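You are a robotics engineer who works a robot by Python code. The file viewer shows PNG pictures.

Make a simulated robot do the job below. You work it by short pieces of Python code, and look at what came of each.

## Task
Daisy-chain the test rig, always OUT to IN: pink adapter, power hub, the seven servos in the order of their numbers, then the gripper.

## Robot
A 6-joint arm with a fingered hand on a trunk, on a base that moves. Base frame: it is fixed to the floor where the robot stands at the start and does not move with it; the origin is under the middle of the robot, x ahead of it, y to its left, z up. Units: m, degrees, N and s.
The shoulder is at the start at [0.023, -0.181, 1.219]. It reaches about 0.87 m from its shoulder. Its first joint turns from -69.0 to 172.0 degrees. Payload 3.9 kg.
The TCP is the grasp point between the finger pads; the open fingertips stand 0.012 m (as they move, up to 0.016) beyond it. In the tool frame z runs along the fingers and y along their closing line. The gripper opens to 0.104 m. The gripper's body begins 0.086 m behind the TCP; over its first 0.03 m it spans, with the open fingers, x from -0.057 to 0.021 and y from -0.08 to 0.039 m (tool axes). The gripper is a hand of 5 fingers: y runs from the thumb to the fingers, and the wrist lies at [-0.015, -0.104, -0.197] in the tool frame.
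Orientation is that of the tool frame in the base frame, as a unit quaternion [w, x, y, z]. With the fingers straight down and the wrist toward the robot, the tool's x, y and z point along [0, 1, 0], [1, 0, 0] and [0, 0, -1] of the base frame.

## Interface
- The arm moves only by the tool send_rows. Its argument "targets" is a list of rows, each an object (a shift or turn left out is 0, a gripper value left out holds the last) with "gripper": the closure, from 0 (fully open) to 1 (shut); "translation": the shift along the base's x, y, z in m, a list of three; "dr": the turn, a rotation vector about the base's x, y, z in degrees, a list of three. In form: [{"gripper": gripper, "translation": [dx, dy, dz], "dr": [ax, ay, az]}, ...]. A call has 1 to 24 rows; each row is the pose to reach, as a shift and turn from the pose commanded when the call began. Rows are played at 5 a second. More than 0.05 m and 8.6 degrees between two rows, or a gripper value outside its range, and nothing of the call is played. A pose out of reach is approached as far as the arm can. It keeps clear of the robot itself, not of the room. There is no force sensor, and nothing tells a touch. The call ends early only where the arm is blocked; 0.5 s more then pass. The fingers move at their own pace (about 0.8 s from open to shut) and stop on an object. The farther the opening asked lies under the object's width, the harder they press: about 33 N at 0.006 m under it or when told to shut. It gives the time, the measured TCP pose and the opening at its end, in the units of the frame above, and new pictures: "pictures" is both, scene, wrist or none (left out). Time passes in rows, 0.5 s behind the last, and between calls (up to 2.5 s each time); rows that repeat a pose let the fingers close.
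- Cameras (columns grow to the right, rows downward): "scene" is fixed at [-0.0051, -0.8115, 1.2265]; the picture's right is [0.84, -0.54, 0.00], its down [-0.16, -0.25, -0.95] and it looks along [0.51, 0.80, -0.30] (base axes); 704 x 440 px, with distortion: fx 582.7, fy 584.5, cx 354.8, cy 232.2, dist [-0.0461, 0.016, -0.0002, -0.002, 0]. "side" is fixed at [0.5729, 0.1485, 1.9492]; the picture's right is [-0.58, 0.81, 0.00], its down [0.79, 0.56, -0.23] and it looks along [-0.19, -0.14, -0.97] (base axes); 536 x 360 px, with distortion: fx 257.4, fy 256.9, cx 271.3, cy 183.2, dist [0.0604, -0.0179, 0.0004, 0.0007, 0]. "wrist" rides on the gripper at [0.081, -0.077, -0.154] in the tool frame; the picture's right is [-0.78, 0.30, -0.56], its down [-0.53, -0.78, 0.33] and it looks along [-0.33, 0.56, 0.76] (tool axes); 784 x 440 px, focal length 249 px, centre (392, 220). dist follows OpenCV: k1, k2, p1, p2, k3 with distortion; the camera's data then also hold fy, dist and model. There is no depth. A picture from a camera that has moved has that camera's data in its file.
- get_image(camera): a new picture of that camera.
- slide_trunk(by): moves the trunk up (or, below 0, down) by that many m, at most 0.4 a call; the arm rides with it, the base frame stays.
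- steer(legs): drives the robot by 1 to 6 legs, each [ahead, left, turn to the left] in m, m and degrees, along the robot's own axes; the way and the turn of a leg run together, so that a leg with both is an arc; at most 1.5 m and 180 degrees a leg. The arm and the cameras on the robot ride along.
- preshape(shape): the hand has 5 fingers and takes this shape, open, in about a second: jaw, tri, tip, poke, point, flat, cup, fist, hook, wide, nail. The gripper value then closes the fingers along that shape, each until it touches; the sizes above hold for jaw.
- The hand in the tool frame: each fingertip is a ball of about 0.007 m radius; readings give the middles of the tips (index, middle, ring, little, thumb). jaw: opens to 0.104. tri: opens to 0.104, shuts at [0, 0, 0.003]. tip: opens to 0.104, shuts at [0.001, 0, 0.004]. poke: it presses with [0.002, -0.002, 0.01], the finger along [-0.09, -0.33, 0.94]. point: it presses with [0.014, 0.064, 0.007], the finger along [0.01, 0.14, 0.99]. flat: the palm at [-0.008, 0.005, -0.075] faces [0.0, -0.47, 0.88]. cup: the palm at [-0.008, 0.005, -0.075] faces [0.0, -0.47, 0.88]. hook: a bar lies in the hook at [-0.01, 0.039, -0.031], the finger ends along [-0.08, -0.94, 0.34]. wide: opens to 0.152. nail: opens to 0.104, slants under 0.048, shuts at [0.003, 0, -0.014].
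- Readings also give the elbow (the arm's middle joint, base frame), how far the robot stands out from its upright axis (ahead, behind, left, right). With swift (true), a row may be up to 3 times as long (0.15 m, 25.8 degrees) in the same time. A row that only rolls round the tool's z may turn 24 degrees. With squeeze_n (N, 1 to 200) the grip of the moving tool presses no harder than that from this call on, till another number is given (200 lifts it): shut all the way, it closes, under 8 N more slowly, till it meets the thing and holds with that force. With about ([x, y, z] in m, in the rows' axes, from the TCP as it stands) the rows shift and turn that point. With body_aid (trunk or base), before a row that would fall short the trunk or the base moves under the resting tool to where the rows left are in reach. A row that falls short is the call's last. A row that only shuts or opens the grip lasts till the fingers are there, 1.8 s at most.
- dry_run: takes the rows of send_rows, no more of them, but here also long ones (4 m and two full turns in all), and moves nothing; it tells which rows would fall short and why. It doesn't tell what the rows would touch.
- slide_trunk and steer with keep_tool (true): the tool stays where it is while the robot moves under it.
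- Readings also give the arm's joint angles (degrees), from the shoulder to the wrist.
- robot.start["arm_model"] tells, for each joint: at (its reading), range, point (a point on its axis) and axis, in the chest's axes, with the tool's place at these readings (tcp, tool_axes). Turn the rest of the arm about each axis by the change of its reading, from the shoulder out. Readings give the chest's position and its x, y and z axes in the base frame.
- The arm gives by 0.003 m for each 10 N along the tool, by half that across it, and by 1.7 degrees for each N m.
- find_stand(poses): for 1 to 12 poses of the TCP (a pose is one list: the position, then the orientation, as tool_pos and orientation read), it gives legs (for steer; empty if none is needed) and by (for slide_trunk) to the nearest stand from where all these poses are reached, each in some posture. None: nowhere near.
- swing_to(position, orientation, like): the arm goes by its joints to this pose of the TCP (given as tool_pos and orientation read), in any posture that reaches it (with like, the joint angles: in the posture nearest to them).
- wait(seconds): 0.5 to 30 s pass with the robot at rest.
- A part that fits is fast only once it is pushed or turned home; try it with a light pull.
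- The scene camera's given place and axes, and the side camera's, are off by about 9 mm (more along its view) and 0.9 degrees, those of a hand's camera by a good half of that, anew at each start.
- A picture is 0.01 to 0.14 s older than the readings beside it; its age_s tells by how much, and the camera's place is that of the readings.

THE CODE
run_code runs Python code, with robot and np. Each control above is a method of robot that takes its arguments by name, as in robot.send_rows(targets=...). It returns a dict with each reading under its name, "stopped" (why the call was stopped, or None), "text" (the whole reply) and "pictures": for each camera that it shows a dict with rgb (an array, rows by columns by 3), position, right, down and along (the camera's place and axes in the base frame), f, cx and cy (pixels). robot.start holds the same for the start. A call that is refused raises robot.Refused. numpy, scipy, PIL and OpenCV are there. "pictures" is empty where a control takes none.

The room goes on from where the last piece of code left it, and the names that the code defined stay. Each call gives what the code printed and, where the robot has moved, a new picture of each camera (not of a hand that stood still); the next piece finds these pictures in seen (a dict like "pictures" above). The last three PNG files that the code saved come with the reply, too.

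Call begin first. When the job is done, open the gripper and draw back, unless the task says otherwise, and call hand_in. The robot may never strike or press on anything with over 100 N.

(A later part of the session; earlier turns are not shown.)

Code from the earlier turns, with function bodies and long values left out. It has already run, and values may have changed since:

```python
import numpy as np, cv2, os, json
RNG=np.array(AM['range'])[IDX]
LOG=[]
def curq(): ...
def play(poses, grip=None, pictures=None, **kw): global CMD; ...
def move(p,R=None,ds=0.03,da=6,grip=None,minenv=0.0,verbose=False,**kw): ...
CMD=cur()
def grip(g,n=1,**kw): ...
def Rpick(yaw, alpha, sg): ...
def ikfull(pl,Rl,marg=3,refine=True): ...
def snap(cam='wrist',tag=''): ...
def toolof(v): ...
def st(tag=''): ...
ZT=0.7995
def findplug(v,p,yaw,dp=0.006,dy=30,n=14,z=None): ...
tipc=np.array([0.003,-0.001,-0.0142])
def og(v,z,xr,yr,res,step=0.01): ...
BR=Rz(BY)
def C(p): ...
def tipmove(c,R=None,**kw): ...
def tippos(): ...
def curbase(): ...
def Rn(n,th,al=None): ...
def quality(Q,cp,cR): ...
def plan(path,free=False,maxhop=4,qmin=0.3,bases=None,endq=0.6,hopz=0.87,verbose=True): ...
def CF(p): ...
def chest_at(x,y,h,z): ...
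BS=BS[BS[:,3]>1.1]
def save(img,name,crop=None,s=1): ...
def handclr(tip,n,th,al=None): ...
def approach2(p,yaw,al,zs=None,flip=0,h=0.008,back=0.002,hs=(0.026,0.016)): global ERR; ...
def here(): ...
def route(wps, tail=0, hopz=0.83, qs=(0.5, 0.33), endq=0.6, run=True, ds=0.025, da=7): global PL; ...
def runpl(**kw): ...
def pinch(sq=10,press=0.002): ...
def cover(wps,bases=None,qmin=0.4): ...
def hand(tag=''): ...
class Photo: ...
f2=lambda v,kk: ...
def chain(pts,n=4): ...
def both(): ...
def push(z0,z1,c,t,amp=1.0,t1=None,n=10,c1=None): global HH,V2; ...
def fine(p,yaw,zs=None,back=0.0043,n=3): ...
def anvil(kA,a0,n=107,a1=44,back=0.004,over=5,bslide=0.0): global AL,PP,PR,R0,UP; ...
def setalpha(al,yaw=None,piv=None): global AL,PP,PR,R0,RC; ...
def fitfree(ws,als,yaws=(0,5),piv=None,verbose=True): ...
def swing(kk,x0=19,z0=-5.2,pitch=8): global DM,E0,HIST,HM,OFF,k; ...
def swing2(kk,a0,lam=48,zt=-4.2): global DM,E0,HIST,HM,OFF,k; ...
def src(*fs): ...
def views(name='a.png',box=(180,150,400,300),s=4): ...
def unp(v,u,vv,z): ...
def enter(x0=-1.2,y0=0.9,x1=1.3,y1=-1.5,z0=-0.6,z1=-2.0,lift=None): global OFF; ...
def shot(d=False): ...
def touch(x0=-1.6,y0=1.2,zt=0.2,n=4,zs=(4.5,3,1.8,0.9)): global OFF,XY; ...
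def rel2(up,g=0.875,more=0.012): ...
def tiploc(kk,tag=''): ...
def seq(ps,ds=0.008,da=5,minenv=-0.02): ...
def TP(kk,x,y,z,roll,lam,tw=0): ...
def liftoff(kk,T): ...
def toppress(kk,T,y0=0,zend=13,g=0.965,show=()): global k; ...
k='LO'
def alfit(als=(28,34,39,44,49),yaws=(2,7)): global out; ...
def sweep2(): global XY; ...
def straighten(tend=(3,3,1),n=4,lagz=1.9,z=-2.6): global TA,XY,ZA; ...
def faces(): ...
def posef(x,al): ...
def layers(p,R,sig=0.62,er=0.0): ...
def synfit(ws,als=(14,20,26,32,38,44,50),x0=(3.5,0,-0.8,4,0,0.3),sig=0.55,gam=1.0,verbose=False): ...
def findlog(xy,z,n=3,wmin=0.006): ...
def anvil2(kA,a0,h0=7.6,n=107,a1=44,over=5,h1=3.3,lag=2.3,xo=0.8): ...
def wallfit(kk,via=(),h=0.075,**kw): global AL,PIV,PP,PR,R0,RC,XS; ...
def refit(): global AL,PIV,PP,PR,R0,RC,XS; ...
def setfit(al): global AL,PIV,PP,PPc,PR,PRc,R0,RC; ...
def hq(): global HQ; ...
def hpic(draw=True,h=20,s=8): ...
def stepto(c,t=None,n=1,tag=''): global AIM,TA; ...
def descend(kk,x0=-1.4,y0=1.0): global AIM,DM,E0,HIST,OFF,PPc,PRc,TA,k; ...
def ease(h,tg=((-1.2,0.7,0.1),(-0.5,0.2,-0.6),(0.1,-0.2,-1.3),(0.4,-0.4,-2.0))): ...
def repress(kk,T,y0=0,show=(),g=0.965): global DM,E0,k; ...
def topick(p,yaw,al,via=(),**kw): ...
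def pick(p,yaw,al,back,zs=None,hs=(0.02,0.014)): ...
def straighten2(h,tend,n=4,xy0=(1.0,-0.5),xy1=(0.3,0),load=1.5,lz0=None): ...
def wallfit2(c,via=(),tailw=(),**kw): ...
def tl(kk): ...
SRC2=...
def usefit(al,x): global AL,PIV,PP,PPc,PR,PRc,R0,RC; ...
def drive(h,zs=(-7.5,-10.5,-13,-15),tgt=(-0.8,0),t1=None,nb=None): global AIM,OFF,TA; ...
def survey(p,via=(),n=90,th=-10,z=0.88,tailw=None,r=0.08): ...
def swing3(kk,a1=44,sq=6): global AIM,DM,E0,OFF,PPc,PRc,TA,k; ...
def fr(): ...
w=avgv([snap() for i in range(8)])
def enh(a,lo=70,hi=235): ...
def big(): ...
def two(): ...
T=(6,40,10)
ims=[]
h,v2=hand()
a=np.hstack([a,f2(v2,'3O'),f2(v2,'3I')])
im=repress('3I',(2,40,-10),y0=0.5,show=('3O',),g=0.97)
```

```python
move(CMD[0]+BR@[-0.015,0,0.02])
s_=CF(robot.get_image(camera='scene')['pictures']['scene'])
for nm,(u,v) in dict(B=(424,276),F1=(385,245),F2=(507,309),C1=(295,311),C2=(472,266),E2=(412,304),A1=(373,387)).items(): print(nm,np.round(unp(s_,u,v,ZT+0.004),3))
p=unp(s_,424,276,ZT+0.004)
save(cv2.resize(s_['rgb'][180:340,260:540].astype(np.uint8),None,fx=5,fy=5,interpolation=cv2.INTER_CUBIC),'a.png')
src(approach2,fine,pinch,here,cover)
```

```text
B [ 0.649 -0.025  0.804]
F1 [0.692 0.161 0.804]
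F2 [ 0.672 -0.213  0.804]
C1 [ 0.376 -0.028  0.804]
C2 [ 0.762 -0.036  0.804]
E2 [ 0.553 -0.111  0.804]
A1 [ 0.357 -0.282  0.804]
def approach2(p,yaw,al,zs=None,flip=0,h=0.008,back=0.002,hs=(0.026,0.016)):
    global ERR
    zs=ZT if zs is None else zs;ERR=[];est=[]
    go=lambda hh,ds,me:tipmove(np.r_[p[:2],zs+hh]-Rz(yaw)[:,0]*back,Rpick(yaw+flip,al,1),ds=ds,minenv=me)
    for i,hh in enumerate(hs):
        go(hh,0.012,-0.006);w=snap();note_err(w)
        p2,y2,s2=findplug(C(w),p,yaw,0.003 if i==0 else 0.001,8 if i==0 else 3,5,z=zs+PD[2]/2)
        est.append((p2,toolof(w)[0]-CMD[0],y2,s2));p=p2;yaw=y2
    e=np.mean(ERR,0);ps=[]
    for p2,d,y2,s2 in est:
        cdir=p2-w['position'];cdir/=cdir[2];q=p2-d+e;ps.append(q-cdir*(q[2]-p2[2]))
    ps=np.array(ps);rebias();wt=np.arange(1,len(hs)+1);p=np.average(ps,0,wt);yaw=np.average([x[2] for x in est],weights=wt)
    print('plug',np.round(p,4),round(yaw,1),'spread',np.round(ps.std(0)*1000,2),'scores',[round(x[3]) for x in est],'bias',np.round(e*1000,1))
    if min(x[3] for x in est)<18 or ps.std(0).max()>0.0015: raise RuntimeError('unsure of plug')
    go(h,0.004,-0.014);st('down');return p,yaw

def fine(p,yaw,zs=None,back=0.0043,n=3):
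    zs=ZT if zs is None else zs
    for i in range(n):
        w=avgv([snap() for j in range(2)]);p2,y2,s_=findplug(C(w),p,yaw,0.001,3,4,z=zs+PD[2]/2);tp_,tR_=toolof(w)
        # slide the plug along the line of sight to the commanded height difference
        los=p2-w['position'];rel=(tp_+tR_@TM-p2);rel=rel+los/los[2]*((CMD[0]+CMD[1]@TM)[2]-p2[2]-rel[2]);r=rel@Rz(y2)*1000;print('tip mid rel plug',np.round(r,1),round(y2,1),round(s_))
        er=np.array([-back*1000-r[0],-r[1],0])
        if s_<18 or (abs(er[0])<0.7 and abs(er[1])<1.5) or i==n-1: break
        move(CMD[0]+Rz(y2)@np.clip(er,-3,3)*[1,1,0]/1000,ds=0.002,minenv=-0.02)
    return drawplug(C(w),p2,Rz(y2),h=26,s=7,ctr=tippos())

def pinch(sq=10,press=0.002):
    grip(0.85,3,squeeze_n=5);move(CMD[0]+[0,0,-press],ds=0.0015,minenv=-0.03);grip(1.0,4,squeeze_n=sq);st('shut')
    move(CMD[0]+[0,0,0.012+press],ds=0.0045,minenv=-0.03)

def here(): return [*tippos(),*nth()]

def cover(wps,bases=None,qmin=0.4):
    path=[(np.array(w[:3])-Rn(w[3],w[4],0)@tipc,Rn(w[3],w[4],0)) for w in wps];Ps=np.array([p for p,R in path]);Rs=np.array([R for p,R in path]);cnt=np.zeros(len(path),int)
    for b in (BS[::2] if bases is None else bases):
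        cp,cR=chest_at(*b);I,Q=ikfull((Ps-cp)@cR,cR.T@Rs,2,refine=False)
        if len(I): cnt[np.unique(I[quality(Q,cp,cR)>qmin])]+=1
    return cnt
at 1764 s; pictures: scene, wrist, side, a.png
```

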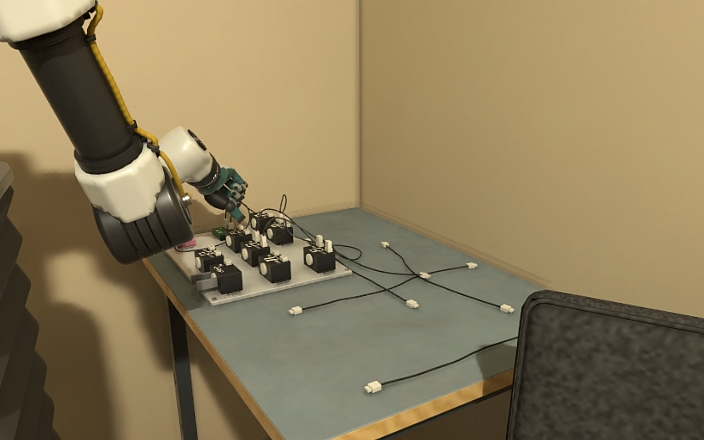

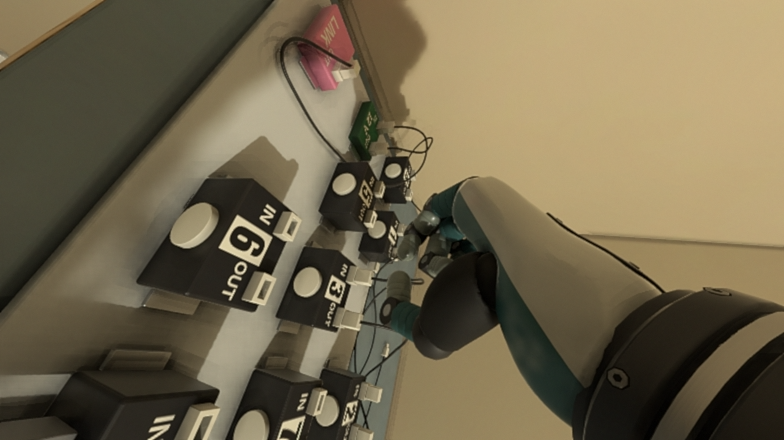

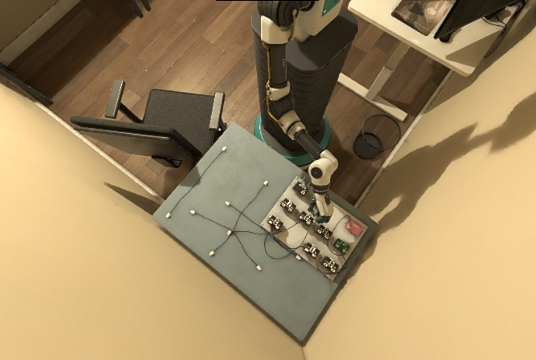

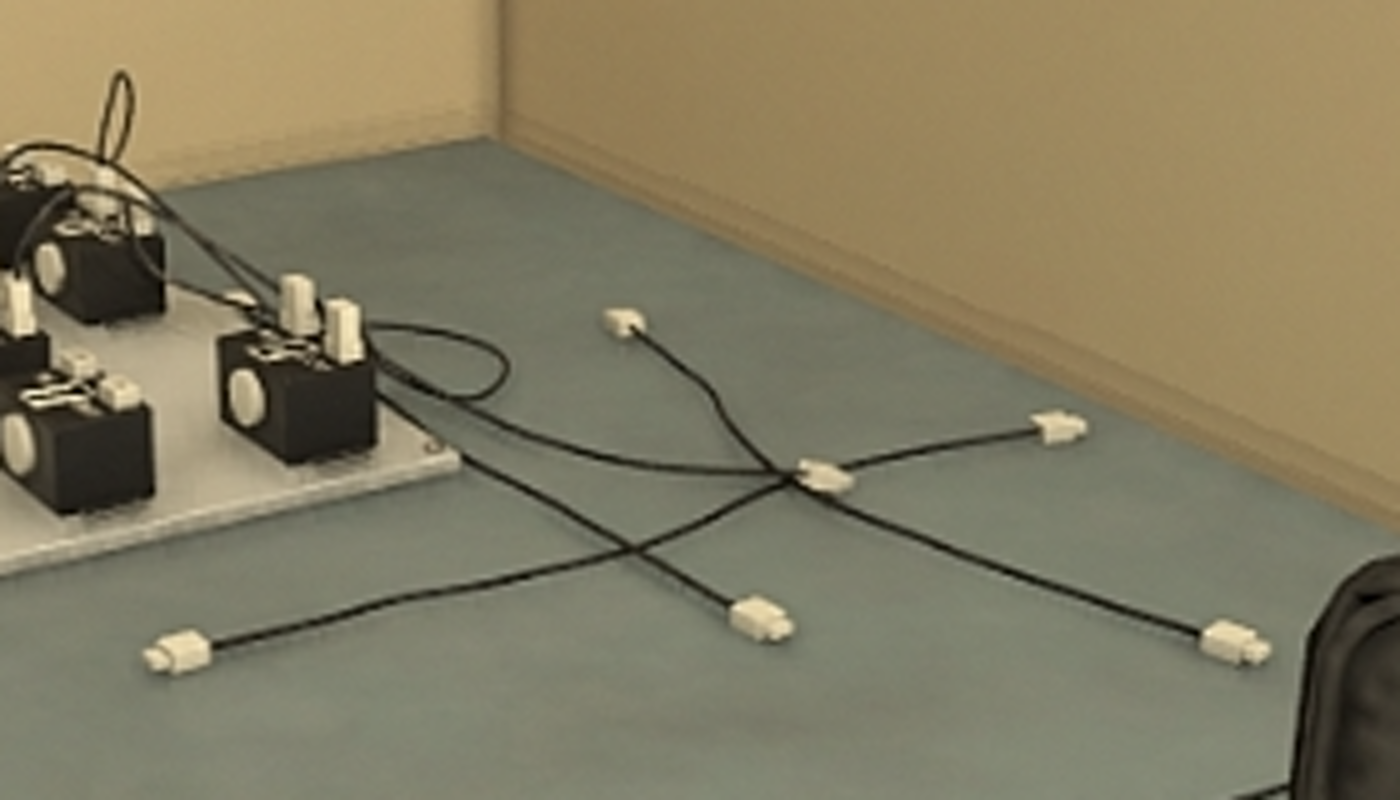

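```python
p=np.array([0.649,-0.025,ZT+0.004])
print(np.round(here(),3))
v,im=survey(p,via=[[0.40,0.20,0.95,165,25],[0.50,0.05,0.96,100,0]],n=20,th=-10,z=0.875,tailw=[[p[0],p[1],0.81,-40,-26]],r=0.06)
save(im,'a.png')
```

```text
[  0.389   0.23    0.902 168.674  40.017]
no plan
cover [601 654 763 749 748 779 817 822 813 793 775 728 677 666 653 614 552 483 456 399 321 247 186 144 110  93]
hop 1 180 163 reach 23 of 25
hop 2 700 40 reach 23 of 25
hop 3 700 48 reach 23 of 25
hop 4 700 46 reach 23 of 25
no plan
planned in 34 s
Traceback (most recent call last):
  File "code324", line 3, in <module>
    v,im=survey(p,via=[[0.40,0.20,0.95,165,25],[0.50,0.05,0.96,100,0]],n=20,th=-10,z=0.875,tailw=[[p[0],p[1],0.81,-40,-26]],r=0.06)
         ~~~~~~^^^^^^^^^^^^^^^^^^^^^^^^^^^^^^^^^^^^^^^^^^^^^^^^^^^^^^^^^^^^^^^^^^^^^^^^^^^^^^^^^^^^^^^^^^^^^^^^^^^^^^^^^^^^^^^^^^^^
  File "code283", line 4, in survey
    route(list(via)+[[*c,z,n,th]]+tailw,tail=len(tailw),hopz=0.88)
    ~~~~~^^^^^^^^^^^^^^^^^^^^^^^^^^^^^^^^^^^^^^^^^^^^^^^^^^^^^^^^^
RuntimeError: no plan
at 1764 s; pictures: scene, wrist, side
```

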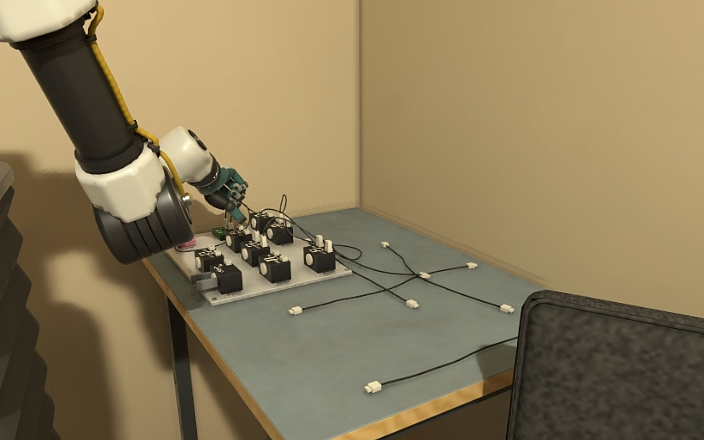

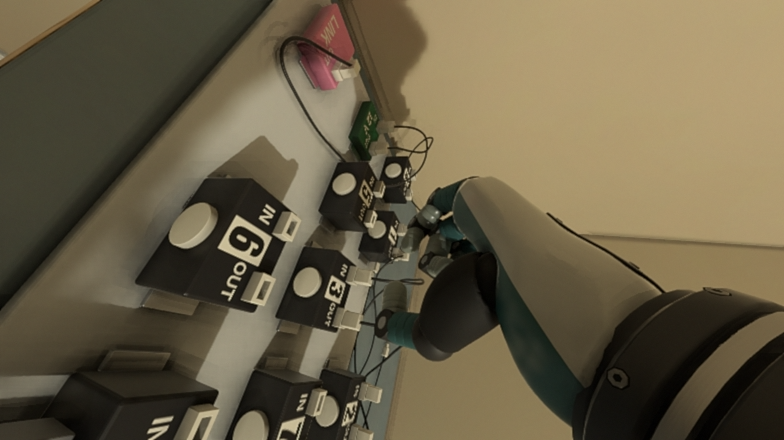

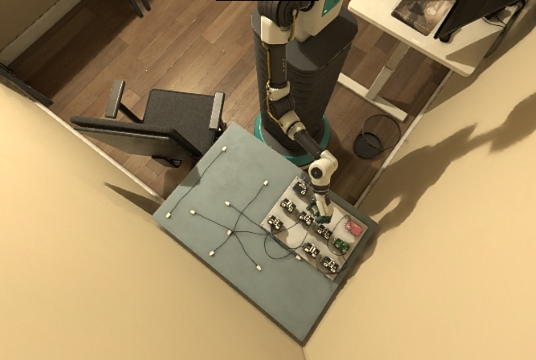

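```python
v,im=survey(p,via=[[0.40,0.20,0.95,165,25],[0.50,0.05,0.96,110,0]],n=70,th=-10,z=0.875,tailw=[[p[0],p[1],0.81,45,-15]],r=0.06)
save(im,'a.png')
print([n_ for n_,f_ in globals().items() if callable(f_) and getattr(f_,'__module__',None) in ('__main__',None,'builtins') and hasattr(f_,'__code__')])
```

```text
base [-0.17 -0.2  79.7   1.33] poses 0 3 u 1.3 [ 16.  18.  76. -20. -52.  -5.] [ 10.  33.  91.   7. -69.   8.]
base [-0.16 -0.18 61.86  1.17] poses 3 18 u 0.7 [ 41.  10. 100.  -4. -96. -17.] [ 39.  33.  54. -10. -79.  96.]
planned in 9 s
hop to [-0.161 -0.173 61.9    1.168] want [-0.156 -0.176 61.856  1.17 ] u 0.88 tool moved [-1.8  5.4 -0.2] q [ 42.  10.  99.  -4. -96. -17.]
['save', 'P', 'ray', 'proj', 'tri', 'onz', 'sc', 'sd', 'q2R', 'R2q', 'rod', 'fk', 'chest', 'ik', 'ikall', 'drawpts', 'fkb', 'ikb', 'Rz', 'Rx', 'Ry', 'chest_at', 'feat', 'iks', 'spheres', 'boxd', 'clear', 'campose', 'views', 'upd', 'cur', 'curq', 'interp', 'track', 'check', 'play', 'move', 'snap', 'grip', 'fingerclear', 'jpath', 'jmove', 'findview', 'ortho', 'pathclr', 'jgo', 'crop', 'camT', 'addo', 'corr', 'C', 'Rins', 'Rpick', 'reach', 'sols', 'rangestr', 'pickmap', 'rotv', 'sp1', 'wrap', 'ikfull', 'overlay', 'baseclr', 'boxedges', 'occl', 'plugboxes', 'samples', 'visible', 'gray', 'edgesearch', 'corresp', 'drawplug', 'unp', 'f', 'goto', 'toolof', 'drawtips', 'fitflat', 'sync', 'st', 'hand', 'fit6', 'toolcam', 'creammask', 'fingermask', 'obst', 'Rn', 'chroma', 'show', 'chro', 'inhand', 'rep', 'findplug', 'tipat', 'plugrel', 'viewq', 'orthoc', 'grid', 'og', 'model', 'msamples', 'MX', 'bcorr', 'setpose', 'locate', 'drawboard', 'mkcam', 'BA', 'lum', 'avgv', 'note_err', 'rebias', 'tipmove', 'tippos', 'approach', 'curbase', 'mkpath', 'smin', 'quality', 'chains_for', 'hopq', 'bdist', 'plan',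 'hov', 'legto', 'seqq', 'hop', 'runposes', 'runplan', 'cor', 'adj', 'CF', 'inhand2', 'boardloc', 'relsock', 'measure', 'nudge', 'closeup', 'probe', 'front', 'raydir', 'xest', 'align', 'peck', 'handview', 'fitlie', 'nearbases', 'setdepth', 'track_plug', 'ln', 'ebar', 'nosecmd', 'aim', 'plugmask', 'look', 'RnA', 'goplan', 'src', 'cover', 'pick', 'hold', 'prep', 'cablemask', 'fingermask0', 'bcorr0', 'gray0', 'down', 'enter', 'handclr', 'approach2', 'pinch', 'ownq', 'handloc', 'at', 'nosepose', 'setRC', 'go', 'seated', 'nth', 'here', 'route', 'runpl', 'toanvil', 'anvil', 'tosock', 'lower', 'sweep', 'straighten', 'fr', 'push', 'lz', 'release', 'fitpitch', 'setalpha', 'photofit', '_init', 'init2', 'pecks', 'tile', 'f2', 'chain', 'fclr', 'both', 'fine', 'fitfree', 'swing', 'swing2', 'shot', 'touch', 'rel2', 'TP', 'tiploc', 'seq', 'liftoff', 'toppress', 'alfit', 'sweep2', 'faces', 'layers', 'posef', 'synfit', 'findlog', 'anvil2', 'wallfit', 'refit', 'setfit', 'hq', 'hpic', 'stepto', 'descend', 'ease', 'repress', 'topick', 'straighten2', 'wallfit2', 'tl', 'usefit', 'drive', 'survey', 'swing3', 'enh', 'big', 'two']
at 1780 s; pictures: scene, wrist, side, a.png
```

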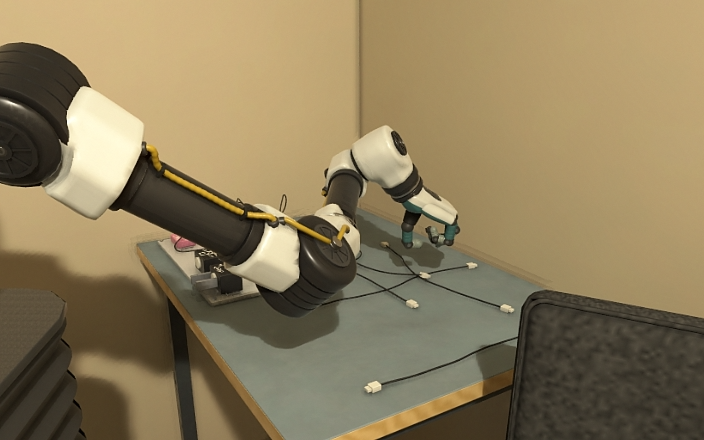

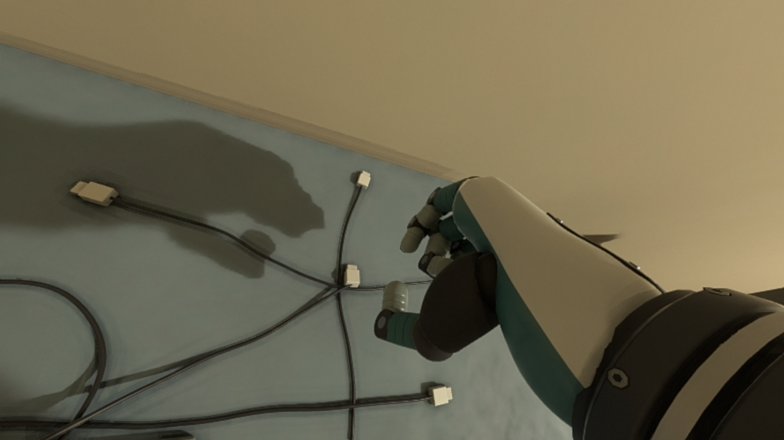

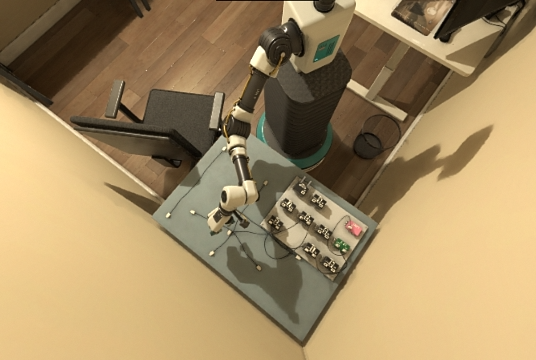

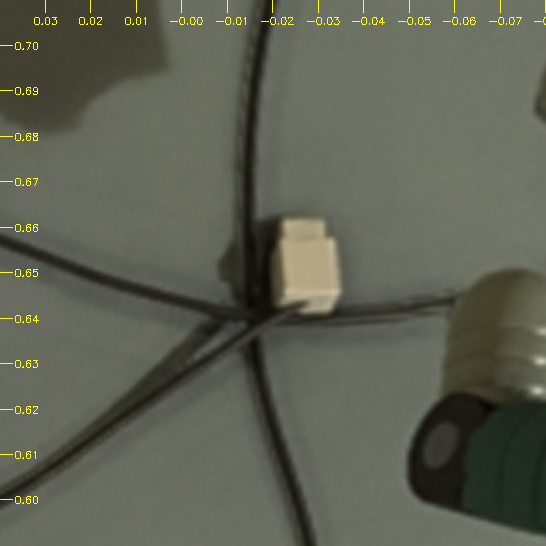

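```python
p,yaw,s_=findplug(v,np.array([0.651,-0.027,ZT+0.004]),0,0.003,15);print(np.round(p,4),yaw,s_)
print([round(handclr(np.array([0.685,-0.03,ZT+0.006]),n_,th_,0),4) for n_,th_ in ((75,-15),(75,-26),(90,-20))])
route([[0.687,-0.033,0.835,75,-20],[0.687,-0.033,0.806,75,-20],[0.687,0.0,0.806,75,-20]],tail=2,hopz=0.85)
grip(0.93,2,squeeze_n=8)
tipmove(np.array([0.687,-0.033,ZT+0.018]),Rpick(75,20,1),ds=0.008,minenv=-0.006)
w=snap();print(np.round((toolof(w)[0]-CMD[0])*1000,1),np.round(tippos(),4))
save(og(C(w),ZT+0.002,(0.61,0.73),(-0.08,0.04),0.00022),'a.png')
```

```text
[ 0.6492 -0.0275  0.8033] 4.5799601034505955 46.42300683243893
Traceback (most recent call last):
  File "code326", line 2, in <module>
    print([round(handclr(np.array([0.685,-0.03,ZT+0.006]),n_,th_,0),4) for n_,th_ in ((75,-15),(75,-26),(90,-20))])
           ~~~~~^^^^^^^^^^^^^^^^^^^^^^^^^^^^^^^^^^^^^^^^^^^^^^^^^^^^^^
TypeError: type tuple doesn't define __round__ method
at 1780 s; pictures: none, as the robot has not moved
```

```python
print([handclr(np.array([0.685,-0.03,ZT+0.006]),n_,th_,0) for n_,th_ in ((75,-15),(75,-26),(90,-20))])
route([[0.687,-0.033,0.835,75,-20],[0.687,-0.033,0.806,75,-20],[0.687,0.0,0.806,75,-20]],tail=2,hopz=0.85)
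grip(0.93,2,squeeze_n=8)
tipmove(np.array([0.687,-0.033,ZT+0.018]),Rpick(75,20,1),ds=0.008,minenv=-0.006)
w=snap();print(np.round((toolof(w)[0]-CMD[0])*1000,1),np.round(tippos(),4))
save(og(C(w),ZT+0.002,(0.61,0.73),(-0.08,0.04),0.00022),'a.png')
```

```text
[(np.float64(0.009002809010264855), 11), (np.float64(0.002630485406682327), 9), (np.float64(0.008115051798774043), 9)]
same stand, u 1.25
planned in 0 s
[1.  1.1 0.7] [ 0.687  -0.033   0.8175]
at 1785 s; pictures: scene, wrist, side, a.png
```

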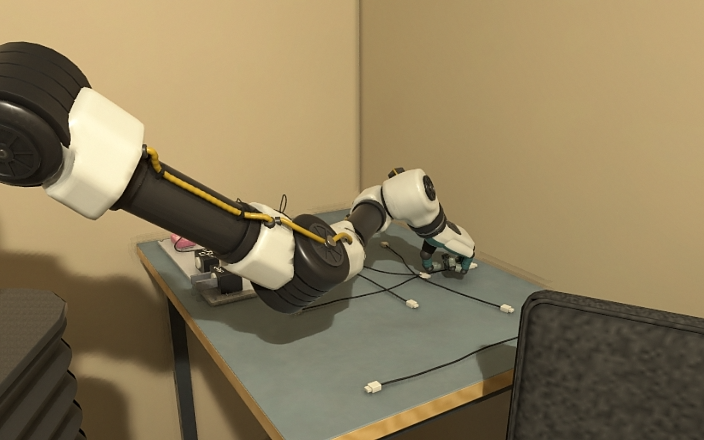

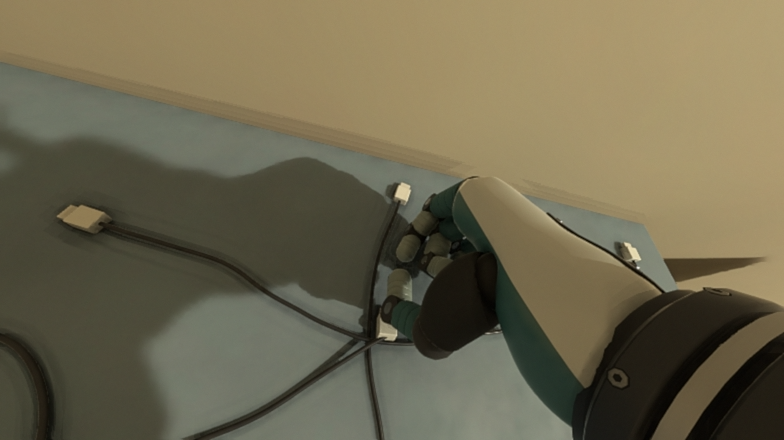

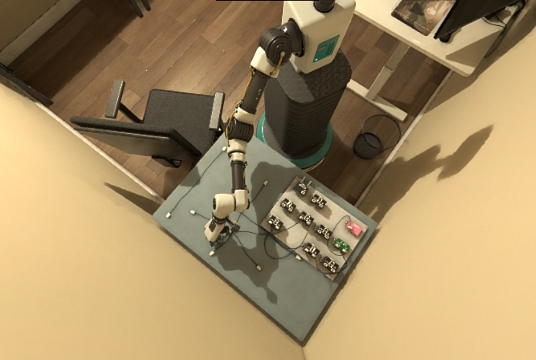

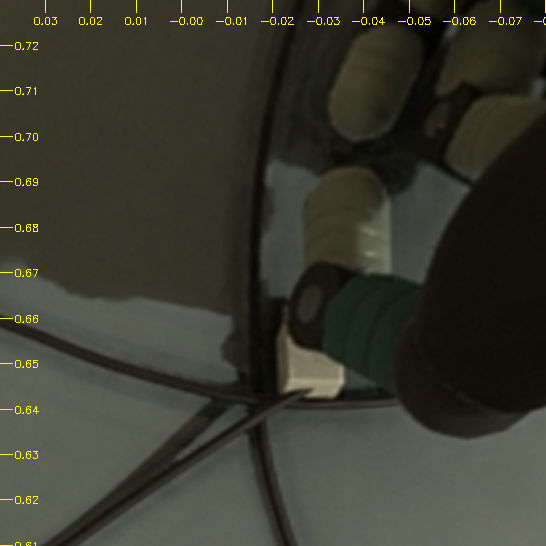

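```python
R=Rpick(75,18,1)
tipmove(np.array([0.698,-0.036,ZT+0.016]),R,ds=0.008,minenv=-0.006)
tipmove(np.array([0.698,-0.036,ZT+0.0055]),R,ds=0.004,minenv=-0.02)
tipmove(np.array([0.698,0.004,ZT+0.0055]),R,ds=0.005,minenv=-0.02)
tipmove(np.array([0.698,-0.002,ZT+0.008]),R,ds=0.005,minenv=-0.02)
tipmove(np.array([0.69,-0.02,ZT+0.06]),R,ds=0.012,minenv=-0.02)
v=C(snap());save(og(v,ZT+0.003,(0.59,0.73),(-0.09,0.05),0.00022),'a.png')
```

```text
at 1791 s; pictures: scene, wrist, side, a.png
```

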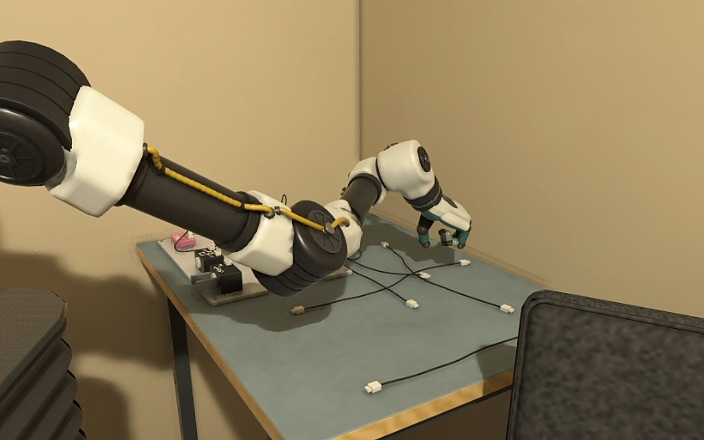

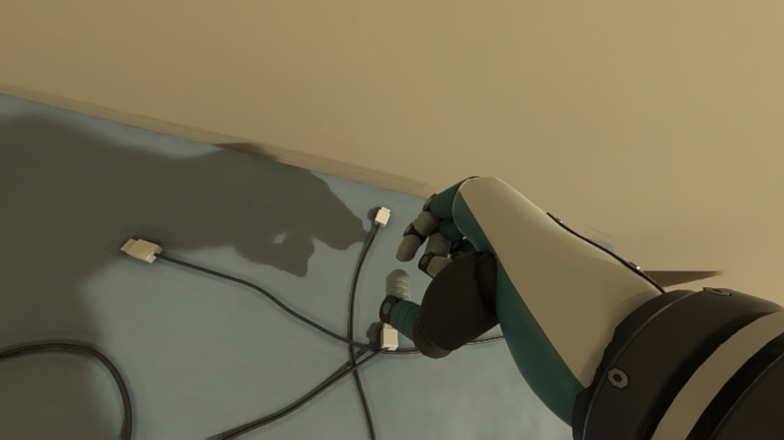

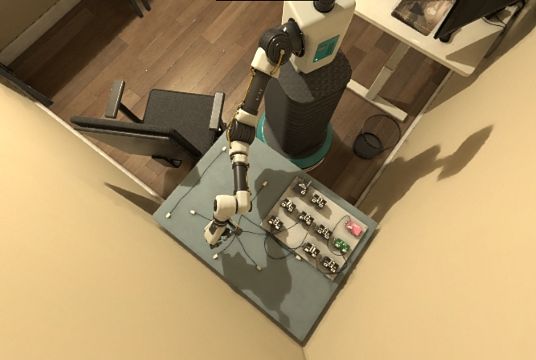

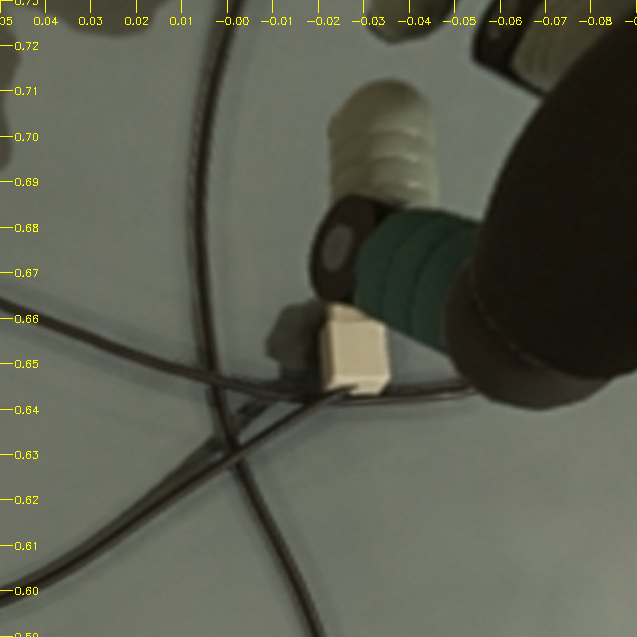

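```python
route([[0.662,-0.085,0.84,12,-18],[0.662,-0.085,0.806,12,-18],[0.625,-0.085,0.806,12,-18],[0.647,-0.027,0.82,4,-26],[0.647,-0.027,0.806,4,-26]],tail=4,hopz=0.85)
R=Rpick(12,18,1)
tipmove(np.array([0.662,-0.08,ZT+0.016]),R,ds=0.008,minenv=-0.006)
w=snap();print(np.round((toolof(w)[0]-CMD[0])*1000,1));a=og(C(w),ZT+0.002,(0.59,0.73),(-0.13,0.01),0.00022)
tipmove(np.array([0.662,-0.08,ZT+0.0055]),R,ds=0.004,minenv=-0.02)
tipmove(np.array([0.632,-0.08,ZT+0.0055]),R,ds=0.005,minenv=-0.02)
tipmove(np.array([0.637,-0.08,ZT+0.008]),R,ds=0.005,minenv=-0.02)
tipmove(np.array([0.635,-0.06,ZT+0.05]),R,ds=0.012,minenv=-0.02);grip(0.77,1)
v=C(snap());save(np.hstack([a,og(v,ZT+0.003,(0.59,0.73),(-0.09,0.05),0.00022)]),'a.png')
```

```text
no plan
cover [612 596 571 558 555 526 511 458 442 480 503 245 224 187]
no plan
planned in 10 s
Traceback (most recent call last):
  File "code329", line 1, in <module>
    route([[0.662,-0.085,0.84,12,-18],[0.662,-0.085,0.806,12,-18],[0.625,-0.085,0.806,12,-18],[0.647,-0.027,0.82,4,-26],[0.647,-0.027,0.806,4,-26]],tail=4,hopz=0.85)
    ~~~~~^^^^^^^^^^^^^^^^^^^^^^^^^^^^^^^^^^^^^^^^^^^^^^^^^^^^^^^^^^^^^^^^^^^^^^^^^^^^^^^^^^^^^^^^^^^^^^^^^^^^^^^^^^^^^^^^^^^^^^^^^^^^^^^^^^^^^^^^^^^^^^^^^^^^^^^^^^^^
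RuntimeError: no plan
at 1791 s; pictures: none, as the robot has not moved
```

```python
import inspect
print(type(SRC2));
try: print(SRC2[:3000])
except Exception as e: print(e)
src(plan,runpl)
print(np.round(np.degrees(curq()),0) if np.abs(curq()).max()<7 else curq(),curbase())
```

```text
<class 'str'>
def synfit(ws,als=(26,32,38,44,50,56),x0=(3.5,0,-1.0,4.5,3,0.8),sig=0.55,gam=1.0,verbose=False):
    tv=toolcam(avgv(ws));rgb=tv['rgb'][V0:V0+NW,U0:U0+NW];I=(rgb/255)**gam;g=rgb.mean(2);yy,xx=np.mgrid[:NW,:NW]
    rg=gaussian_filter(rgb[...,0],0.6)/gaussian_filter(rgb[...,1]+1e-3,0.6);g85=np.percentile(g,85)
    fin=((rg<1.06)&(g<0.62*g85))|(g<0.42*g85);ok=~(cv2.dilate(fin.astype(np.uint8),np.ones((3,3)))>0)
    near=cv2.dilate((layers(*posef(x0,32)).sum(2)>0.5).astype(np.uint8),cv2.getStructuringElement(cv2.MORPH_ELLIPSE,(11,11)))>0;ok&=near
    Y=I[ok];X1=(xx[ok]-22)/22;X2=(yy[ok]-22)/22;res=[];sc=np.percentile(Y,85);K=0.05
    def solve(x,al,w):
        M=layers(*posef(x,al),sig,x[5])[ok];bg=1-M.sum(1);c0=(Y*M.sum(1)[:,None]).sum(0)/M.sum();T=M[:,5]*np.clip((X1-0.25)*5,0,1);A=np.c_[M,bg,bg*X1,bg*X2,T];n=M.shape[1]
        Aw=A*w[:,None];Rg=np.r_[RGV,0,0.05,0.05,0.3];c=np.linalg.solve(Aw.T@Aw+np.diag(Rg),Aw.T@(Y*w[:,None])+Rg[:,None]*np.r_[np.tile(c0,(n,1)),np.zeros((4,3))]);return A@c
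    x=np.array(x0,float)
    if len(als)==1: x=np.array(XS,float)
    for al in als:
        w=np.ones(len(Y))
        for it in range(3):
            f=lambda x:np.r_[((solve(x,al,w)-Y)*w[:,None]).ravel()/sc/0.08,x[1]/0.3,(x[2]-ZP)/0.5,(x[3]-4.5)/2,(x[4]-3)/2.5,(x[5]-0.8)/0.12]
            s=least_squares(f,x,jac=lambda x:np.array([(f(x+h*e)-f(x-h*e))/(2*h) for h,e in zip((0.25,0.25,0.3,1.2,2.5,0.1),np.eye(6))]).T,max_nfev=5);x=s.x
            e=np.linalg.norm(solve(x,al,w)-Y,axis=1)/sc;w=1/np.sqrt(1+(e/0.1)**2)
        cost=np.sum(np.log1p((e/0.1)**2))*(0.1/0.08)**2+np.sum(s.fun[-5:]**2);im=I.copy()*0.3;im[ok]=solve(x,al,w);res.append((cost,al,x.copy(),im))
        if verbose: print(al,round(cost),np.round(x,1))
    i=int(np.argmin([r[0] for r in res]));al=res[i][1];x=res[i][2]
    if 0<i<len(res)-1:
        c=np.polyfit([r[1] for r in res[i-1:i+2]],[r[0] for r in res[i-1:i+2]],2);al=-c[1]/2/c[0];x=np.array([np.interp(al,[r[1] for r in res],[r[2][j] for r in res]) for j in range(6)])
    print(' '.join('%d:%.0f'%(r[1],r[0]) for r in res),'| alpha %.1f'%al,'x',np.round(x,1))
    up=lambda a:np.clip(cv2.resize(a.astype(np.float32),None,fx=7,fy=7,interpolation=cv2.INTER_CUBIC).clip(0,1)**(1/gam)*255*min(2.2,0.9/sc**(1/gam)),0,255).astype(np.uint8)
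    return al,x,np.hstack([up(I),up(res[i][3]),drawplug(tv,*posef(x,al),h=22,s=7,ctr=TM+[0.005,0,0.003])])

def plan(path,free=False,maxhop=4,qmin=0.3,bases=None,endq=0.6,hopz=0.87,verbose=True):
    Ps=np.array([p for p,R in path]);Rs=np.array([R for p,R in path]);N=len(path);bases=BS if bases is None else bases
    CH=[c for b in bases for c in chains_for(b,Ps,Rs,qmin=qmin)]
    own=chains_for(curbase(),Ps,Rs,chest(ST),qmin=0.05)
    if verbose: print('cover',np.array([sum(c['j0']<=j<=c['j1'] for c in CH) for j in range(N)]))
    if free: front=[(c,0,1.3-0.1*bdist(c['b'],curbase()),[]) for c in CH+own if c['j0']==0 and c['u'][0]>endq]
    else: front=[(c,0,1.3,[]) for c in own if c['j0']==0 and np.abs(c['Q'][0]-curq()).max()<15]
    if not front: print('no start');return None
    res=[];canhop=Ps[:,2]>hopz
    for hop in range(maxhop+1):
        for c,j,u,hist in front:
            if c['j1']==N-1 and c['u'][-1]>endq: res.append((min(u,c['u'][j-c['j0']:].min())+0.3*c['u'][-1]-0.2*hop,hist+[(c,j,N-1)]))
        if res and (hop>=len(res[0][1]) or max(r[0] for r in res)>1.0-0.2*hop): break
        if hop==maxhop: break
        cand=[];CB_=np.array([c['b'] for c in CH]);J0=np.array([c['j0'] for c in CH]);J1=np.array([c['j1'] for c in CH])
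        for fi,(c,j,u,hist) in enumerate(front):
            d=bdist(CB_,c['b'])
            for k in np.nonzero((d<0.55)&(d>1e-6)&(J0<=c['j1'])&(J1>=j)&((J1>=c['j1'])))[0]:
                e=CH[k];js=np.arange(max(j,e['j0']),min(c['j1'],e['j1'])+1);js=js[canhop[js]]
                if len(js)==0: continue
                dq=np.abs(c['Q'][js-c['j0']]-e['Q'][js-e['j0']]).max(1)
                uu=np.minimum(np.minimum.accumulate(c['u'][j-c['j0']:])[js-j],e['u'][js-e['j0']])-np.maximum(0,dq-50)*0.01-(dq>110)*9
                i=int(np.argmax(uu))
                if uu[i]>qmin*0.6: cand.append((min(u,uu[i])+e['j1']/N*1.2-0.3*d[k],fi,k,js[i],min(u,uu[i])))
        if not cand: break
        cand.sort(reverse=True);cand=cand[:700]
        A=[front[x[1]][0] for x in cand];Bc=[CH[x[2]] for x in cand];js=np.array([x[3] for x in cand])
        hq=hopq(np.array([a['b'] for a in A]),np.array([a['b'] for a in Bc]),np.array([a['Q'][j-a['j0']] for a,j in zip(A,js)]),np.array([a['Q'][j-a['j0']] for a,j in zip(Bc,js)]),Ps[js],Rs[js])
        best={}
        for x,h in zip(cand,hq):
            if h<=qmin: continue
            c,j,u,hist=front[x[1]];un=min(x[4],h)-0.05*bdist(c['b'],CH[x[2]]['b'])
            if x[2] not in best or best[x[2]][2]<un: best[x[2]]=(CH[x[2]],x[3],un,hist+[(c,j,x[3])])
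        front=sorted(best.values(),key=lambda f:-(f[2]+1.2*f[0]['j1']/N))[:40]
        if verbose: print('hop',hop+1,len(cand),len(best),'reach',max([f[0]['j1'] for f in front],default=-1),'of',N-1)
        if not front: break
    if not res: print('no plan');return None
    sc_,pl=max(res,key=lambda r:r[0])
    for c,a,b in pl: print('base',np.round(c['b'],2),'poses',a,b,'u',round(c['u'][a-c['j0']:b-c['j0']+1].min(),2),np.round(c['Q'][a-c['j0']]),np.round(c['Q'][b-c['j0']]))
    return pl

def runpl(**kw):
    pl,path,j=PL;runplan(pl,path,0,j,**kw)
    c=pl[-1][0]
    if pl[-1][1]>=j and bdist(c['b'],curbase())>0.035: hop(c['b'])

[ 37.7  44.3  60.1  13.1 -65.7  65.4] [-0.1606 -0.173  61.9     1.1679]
at 1791 s; pictures: none, as the robot has not moved
```

```python
route([[0.67,-0.05,0.88,50,-18],[0.662,-0.08,0.87,12,-18],[0.662,-0.08,0.84,12,-18],[0.662,-0.08,0.806,12,-18],[0.63,-0.08,0.806,12,-18],[0.647,-0.027,0.82,4,-26],[0.647,-0.027,0.806,4,-26]],tail=4,hopz=0.845)
R=Rpick(12,18,1)
tipmove(np.array([0.662,-0.08,ZT+0.018]),R,ds=0.008,minenv=-0.006)
w=snap();print(np.round((toolof(w)[0]-CMD[0])*1000,1));a=og(C(w),ZT+0.002,(0.59,0.73),(-0.13,0.01),0.00022);save(a,'a.png')
```

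```text
no plan
cover [612 619 626 631 607 592 535 472 449 433 399 241 224 187]
hop 1 8 8 reach 12 of 13
hop 2 57 9 reach 12 of 13
hop 3 58 9 reach 12 of 13
hop 4 58 9 reach 12 of 13
no plan
planned in 15 s
Traceback (most recent call last):
  File "code331", line 1, in <module>
    route([[0.67,-0.05,0.88,50,-18],[0.662,-0.08,0.87,12,-18],[0.662,-0.08,0.84,12,-18],[0.662,-0.08,0.806,12,-18],[0.63,-0.08,0.806,12,-18],[0.647,-0.027,0.82,4,-26],[0.647,-0.027,0.806,4,-26]],tail=4,hopz=0.845)
    ~~~~~^^^^^^^^^^^^^^^^^^^^^^^^^^^^^^^^^^^^^^^^^^^^^^^^^^^^^^^^^^^^^^^^^^^^^^^^^^^^^^^^^^^^^^^^^^^^^^^^^^^^^^^^^^^^^^^^^^^^^^^^^^^^^^^^^^^^^^^^^^^^^^^^^^^^^^^^^^^^^^^^^^^^^^^^^^^^^^^^^^^^^^^^^^^^^^^^^^^^^^^^^^^^
RuntimeError: no plan
at 1791 s; pictures: none, as the robot has not moved
```

```python
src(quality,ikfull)
def solsat(w,bases=None,qmin=0.3):
    R=Rn(w[3],w[4],0);Ps=np.array([np.array(w[:3])-R@tipc]);Rs=R[None];out=[]
    for b in (BS if bases is None else bases):
        cp,cR=chest_at(*b);I,Q=ikfull((Ps-cp)@cR,cR.T@Rs,2,refine=False)
        if len(I):
            u=quality(Q,cp,cR)
            for q,uu in zip(Q,u):
                if uu>qmin: out.append((uu,b,q))
    return out
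o=solsat([0.647,-0.027,0.806,4,-26]);o.sort(key=lambda x:-x[0]);print(len(o))
for u,b,q in o[::max(1,len(o)//18)]: print(round(u,2),np.round(b,2),np.round(q))
```

```text
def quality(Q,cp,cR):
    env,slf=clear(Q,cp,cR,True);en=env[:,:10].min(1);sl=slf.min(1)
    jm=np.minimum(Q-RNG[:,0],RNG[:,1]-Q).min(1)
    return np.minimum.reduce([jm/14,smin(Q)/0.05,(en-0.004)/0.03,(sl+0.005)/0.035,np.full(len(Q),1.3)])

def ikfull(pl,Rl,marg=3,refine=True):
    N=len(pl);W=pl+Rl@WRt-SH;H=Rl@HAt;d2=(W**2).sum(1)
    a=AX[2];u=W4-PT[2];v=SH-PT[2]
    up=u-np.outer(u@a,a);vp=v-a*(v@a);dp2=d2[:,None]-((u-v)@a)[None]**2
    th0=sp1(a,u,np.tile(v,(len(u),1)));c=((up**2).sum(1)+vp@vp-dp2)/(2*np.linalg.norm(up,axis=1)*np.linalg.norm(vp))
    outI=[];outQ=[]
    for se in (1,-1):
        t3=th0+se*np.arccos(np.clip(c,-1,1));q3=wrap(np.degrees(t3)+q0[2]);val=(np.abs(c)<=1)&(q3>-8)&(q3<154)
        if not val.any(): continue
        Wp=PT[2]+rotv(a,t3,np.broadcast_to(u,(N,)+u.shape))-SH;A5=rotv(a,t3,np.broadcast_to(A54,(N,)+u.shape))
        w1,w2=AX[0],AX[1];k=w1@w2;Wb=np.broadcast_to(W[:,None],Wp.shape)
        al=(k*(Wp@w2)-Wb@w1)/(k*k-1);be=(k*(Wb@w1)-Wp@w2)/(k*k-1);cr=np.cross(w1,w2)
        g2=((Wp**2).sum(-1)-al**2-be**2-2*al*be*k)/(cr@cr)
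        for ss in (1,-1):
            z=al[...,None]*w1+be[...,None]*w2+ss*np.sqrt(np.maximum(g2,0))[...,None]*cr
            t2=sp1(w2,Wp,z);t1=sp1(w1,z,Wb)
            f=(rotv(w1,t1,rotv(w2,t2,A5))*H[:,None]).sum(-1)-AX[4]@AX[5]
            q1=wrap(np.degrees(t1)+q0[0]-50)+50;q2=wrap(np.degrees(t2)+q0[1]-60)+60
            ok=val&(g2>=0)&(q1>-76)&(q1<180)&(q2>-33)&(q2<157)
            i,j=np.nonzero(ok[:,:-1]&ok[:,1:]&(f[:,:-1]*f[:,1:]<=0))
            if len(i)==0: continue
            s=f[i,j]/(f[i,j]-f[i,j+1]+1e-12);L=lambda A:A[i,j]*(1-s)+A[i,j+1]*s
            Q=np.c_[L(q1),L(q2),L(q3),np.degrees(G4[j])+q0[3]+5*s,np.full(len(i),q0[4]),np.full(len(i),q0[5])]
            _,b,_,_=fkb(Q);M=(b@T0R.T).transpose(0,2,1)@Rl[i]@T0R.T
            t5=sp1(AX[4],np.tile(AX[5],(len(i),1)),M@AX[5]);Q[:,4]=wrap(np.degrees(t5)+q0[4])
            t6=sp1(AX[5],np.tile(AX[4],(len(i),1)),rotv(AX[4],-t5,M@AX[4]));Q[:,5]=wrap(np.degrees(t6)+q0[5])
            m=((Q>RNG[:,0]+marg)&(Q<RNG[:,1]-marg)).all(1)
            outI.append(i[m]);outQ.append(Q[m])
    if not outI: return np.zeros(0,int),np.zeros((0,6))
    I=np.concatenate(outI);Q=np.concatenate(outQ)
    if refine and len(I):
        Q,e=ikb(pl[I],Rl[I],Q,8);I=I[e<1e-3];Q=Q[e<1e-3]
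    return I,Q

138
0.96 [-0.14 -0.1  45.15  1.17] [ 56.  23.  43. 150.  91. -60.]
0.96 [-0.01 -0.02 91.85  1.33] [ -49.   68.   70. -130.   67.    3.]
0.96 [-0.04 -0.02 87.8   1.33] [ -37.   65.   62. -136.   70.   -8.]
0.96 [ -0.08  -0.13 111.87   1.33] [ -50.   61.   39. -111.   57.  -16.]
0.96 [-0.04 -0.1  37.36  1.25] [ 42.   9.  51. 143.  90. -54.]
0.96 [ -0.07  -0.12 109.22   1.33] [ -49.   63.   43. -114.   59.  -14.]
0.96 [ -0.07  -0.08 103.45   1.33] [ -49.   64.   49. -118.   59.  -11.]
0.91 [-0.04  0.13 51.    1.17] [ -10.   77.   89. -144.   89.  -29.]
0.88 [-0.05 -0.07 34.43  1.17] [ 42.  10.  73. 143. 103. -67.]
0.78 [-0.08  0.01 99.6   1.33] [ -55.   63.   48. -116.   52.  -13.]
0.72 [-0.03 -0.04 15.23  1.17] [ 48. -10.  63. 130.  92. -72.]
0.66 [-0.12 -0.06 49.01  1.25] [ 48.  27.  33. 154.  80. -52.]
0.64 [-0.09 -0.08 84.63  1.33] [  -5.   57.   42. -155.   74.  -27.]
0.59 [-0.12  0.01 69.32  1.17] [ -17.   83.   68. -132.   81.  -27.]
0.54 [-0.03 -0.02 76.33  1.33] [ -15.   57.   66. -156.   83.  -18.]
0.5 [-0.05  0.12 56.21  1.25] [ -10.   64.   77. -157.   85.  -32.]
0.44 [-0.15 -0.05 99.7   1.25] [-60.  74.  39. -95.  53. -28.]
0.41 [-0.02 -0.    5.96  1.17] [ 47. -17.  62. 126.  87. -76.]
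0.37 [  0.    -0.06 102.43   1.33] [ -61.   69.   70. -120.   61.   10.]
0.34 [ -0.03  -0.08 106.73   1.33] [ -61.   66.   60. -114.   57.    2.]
at 1791 s; pictures: none, as the robot has not moved
```

```python
print(RNG.T)
for n_,th_ in ((4,-10),(4,-18),(12,-22),(20,-26),(35,-26),(50,-26)):
    o=[x for x in solsat([0.647,-0.027,0.806,n_,th_],BS[::2]) if x[2][4]<0];o.sort(key=lambda x:-x[0])
    print(n_,th_,len(o),[(round(u,2),np.round(b,2).tolist(),np.round(q).tolist()) for u,b,q in o[:2]])
```

```text
[[ -66.  -23.    2. -164. -115. -172.]
 [ 170.  147.  144.  164.  115.  172.]]
4 -10 61 [(np.float64(1.06), [-0.1, 0.02, 56.73, 1.25], [29.0, 34.0, 47.0, -6.0, -93.0, 125.0]), (np.float64(0.99), [-0.04, 0.0, 19.05, 1.17], [58.0, -8.0, 33.0, -43.0, -93.0, 116.0])]
4 -18 17 [(np.float64(0.7), [-0.14, 0.01, 120.27, 1.25], [155.0, 131.0, 21.0, -91.0, -50.0, 107.0]), (np.float64(0.58), [-0.05, 0.17, -2.6, 1.17], [60.0, -15.0, 25.0, -49.0, -73.0, 112.0])]
12 -22 3 [(np.float64(0.51), [-0.05, -0.01, 56.55, 1.17], [-55.0, 123.0, 104.0, 66.0, -62.0, -165.0]), (np.float64(0.42), [-0.14, 0.01, 120.27, 1.25], [164.0, 130.0, 34.0, -88.0, -39.0, 91.0])]
20 -26 1 [(np.float64(0.58), [-0.05, -0.01, 56.55, 1.17], [-54.0, 115.0, 107.0, 49.0, -66.0, -164.0])]
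35 -26 52 [(np.float64(1.12), [-0.04, -0.1, 74.66, 1.25], [-27.0, 56.0, 94.0, 10.0, -80.0, 156.0]), (np.float64(1.11), [0.0, 0.16, 57.48, 1.33], [-38.0, 49.0, 83.0, -5.0, -52.0, 154.0])]
50 -26 81 [(np.float64(1.3), [-0.03, 0.05, 61.53, 1.33], [-29.0, 45.0, 80.0, -7.0, -47.0, 140.0]), (np.float64(1.3), [-0.13, -0.01, 74.81, 1.33], [-23.0, 50.0, 58.0, 4.0, -38.0, 140.0])]
at 1791 s; pictures: none, as the robot has not moved
```

```python
grip(0.77,1)
p=np.array([0.6492,-0.0275,0.8033]);yaw=5
p,yaw,s_,a=topick(p,yaw,10,via=[[0.66,-0.03,0.88,50,-12]]);save(np.hstack([a,cv2.resize(og(C(LOG[-1]),ZT+0.002,(0.61,0.69),(-0.07,0.01),0.00022),(364,364))]),'a.png')
```

```text
base [-0.16 -0.17 61.9   1.17] poses 0 4 u 1.28 [ 39.  44.  58.  13. -65.  65.] [ 49.  35.  51. -12. -88.  91.]
base [-0.1   0.02 56.73  1.25] poses 4 11 u 1.04 [  4.  50.  82.  12. -85. 106.] [  27.   37.   57.   -3. -100.  123.]
planned in 6 s
hop to [-0.094  0.018 56.7    1.248] want [-0.095  0.017 56.73   1.25 ] u 0.88 tool moved [1.4 1.1 1. ] q [  3.  51.  84.  12. -86. 107.]
[ 0.649  -0.0285  0.8033] 6.3 48
at 1804 s; pictures: scene, wrist, side, a.png
```

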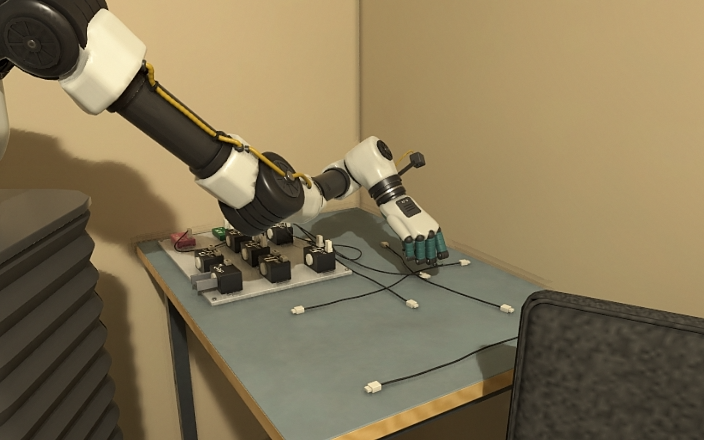

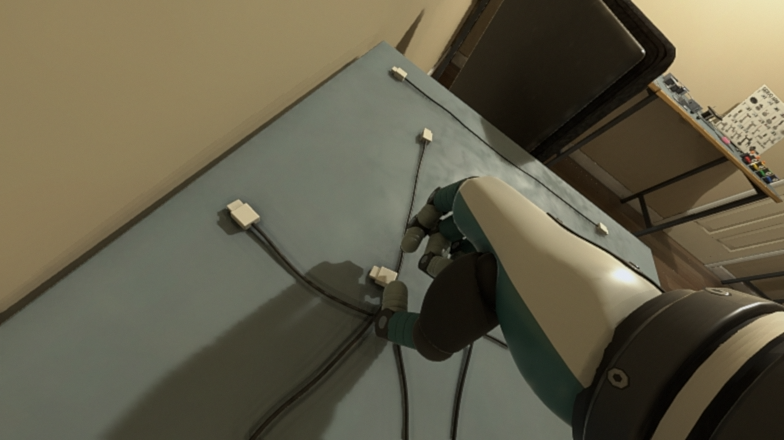

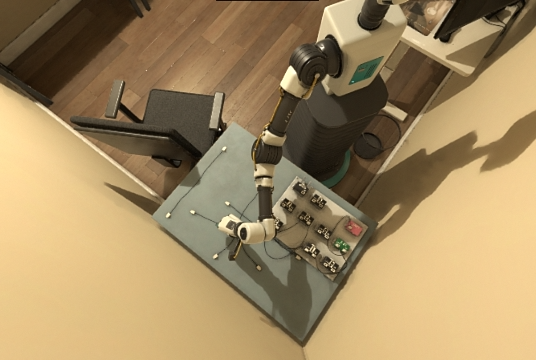

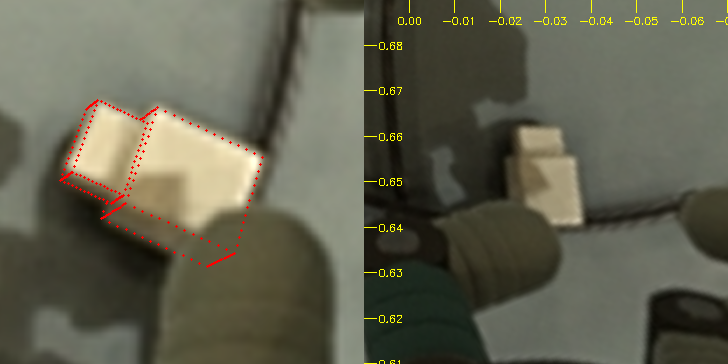

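```python
p,yaw,im=pick(p,yaw,10,back=-0.0003)
move(CMD[0]+[0,0,0.012],ds=0.005,minenv=-0.03);st('up');save(im,'a.png')
```

```text
plug [ 0.6487 -0.0283  0.8033] 6.1 spread [0.07 0.14 0.  ] scores [41, 56] bias [ 1.3  1.  -1.2]
down dp [-0.6  0.5  0.1] w 0.0235 [0.0022, 0.0187, -0.0137] [0.0024, -0.0206, -0.015]
tip mid rel plug [ 0.6 -1.5  5. ] 3.3 59
tip mid rel plug [ 0.7 -0.7  5. ] 1.8 58
shut dp [-1.7  0.2  1.5] w 0.0075 [0.0047, 0.0105, -0.0138] [0.0031, -0.0134, -0.0147]
up dp [-1.3 -0.5  1.6] w 0.0069 [0.0038, 0.0099, -0.0129] [0.0031, -0.0134, -0.0147]
up dp [-1.2 -0.1  0.2] w 0.0069 [0.0038, 0.0099, -0.0129] [0.0031, -0.0134, -0.0147]
at 1814 s; pictures: scene, wrist, side, a.png
```

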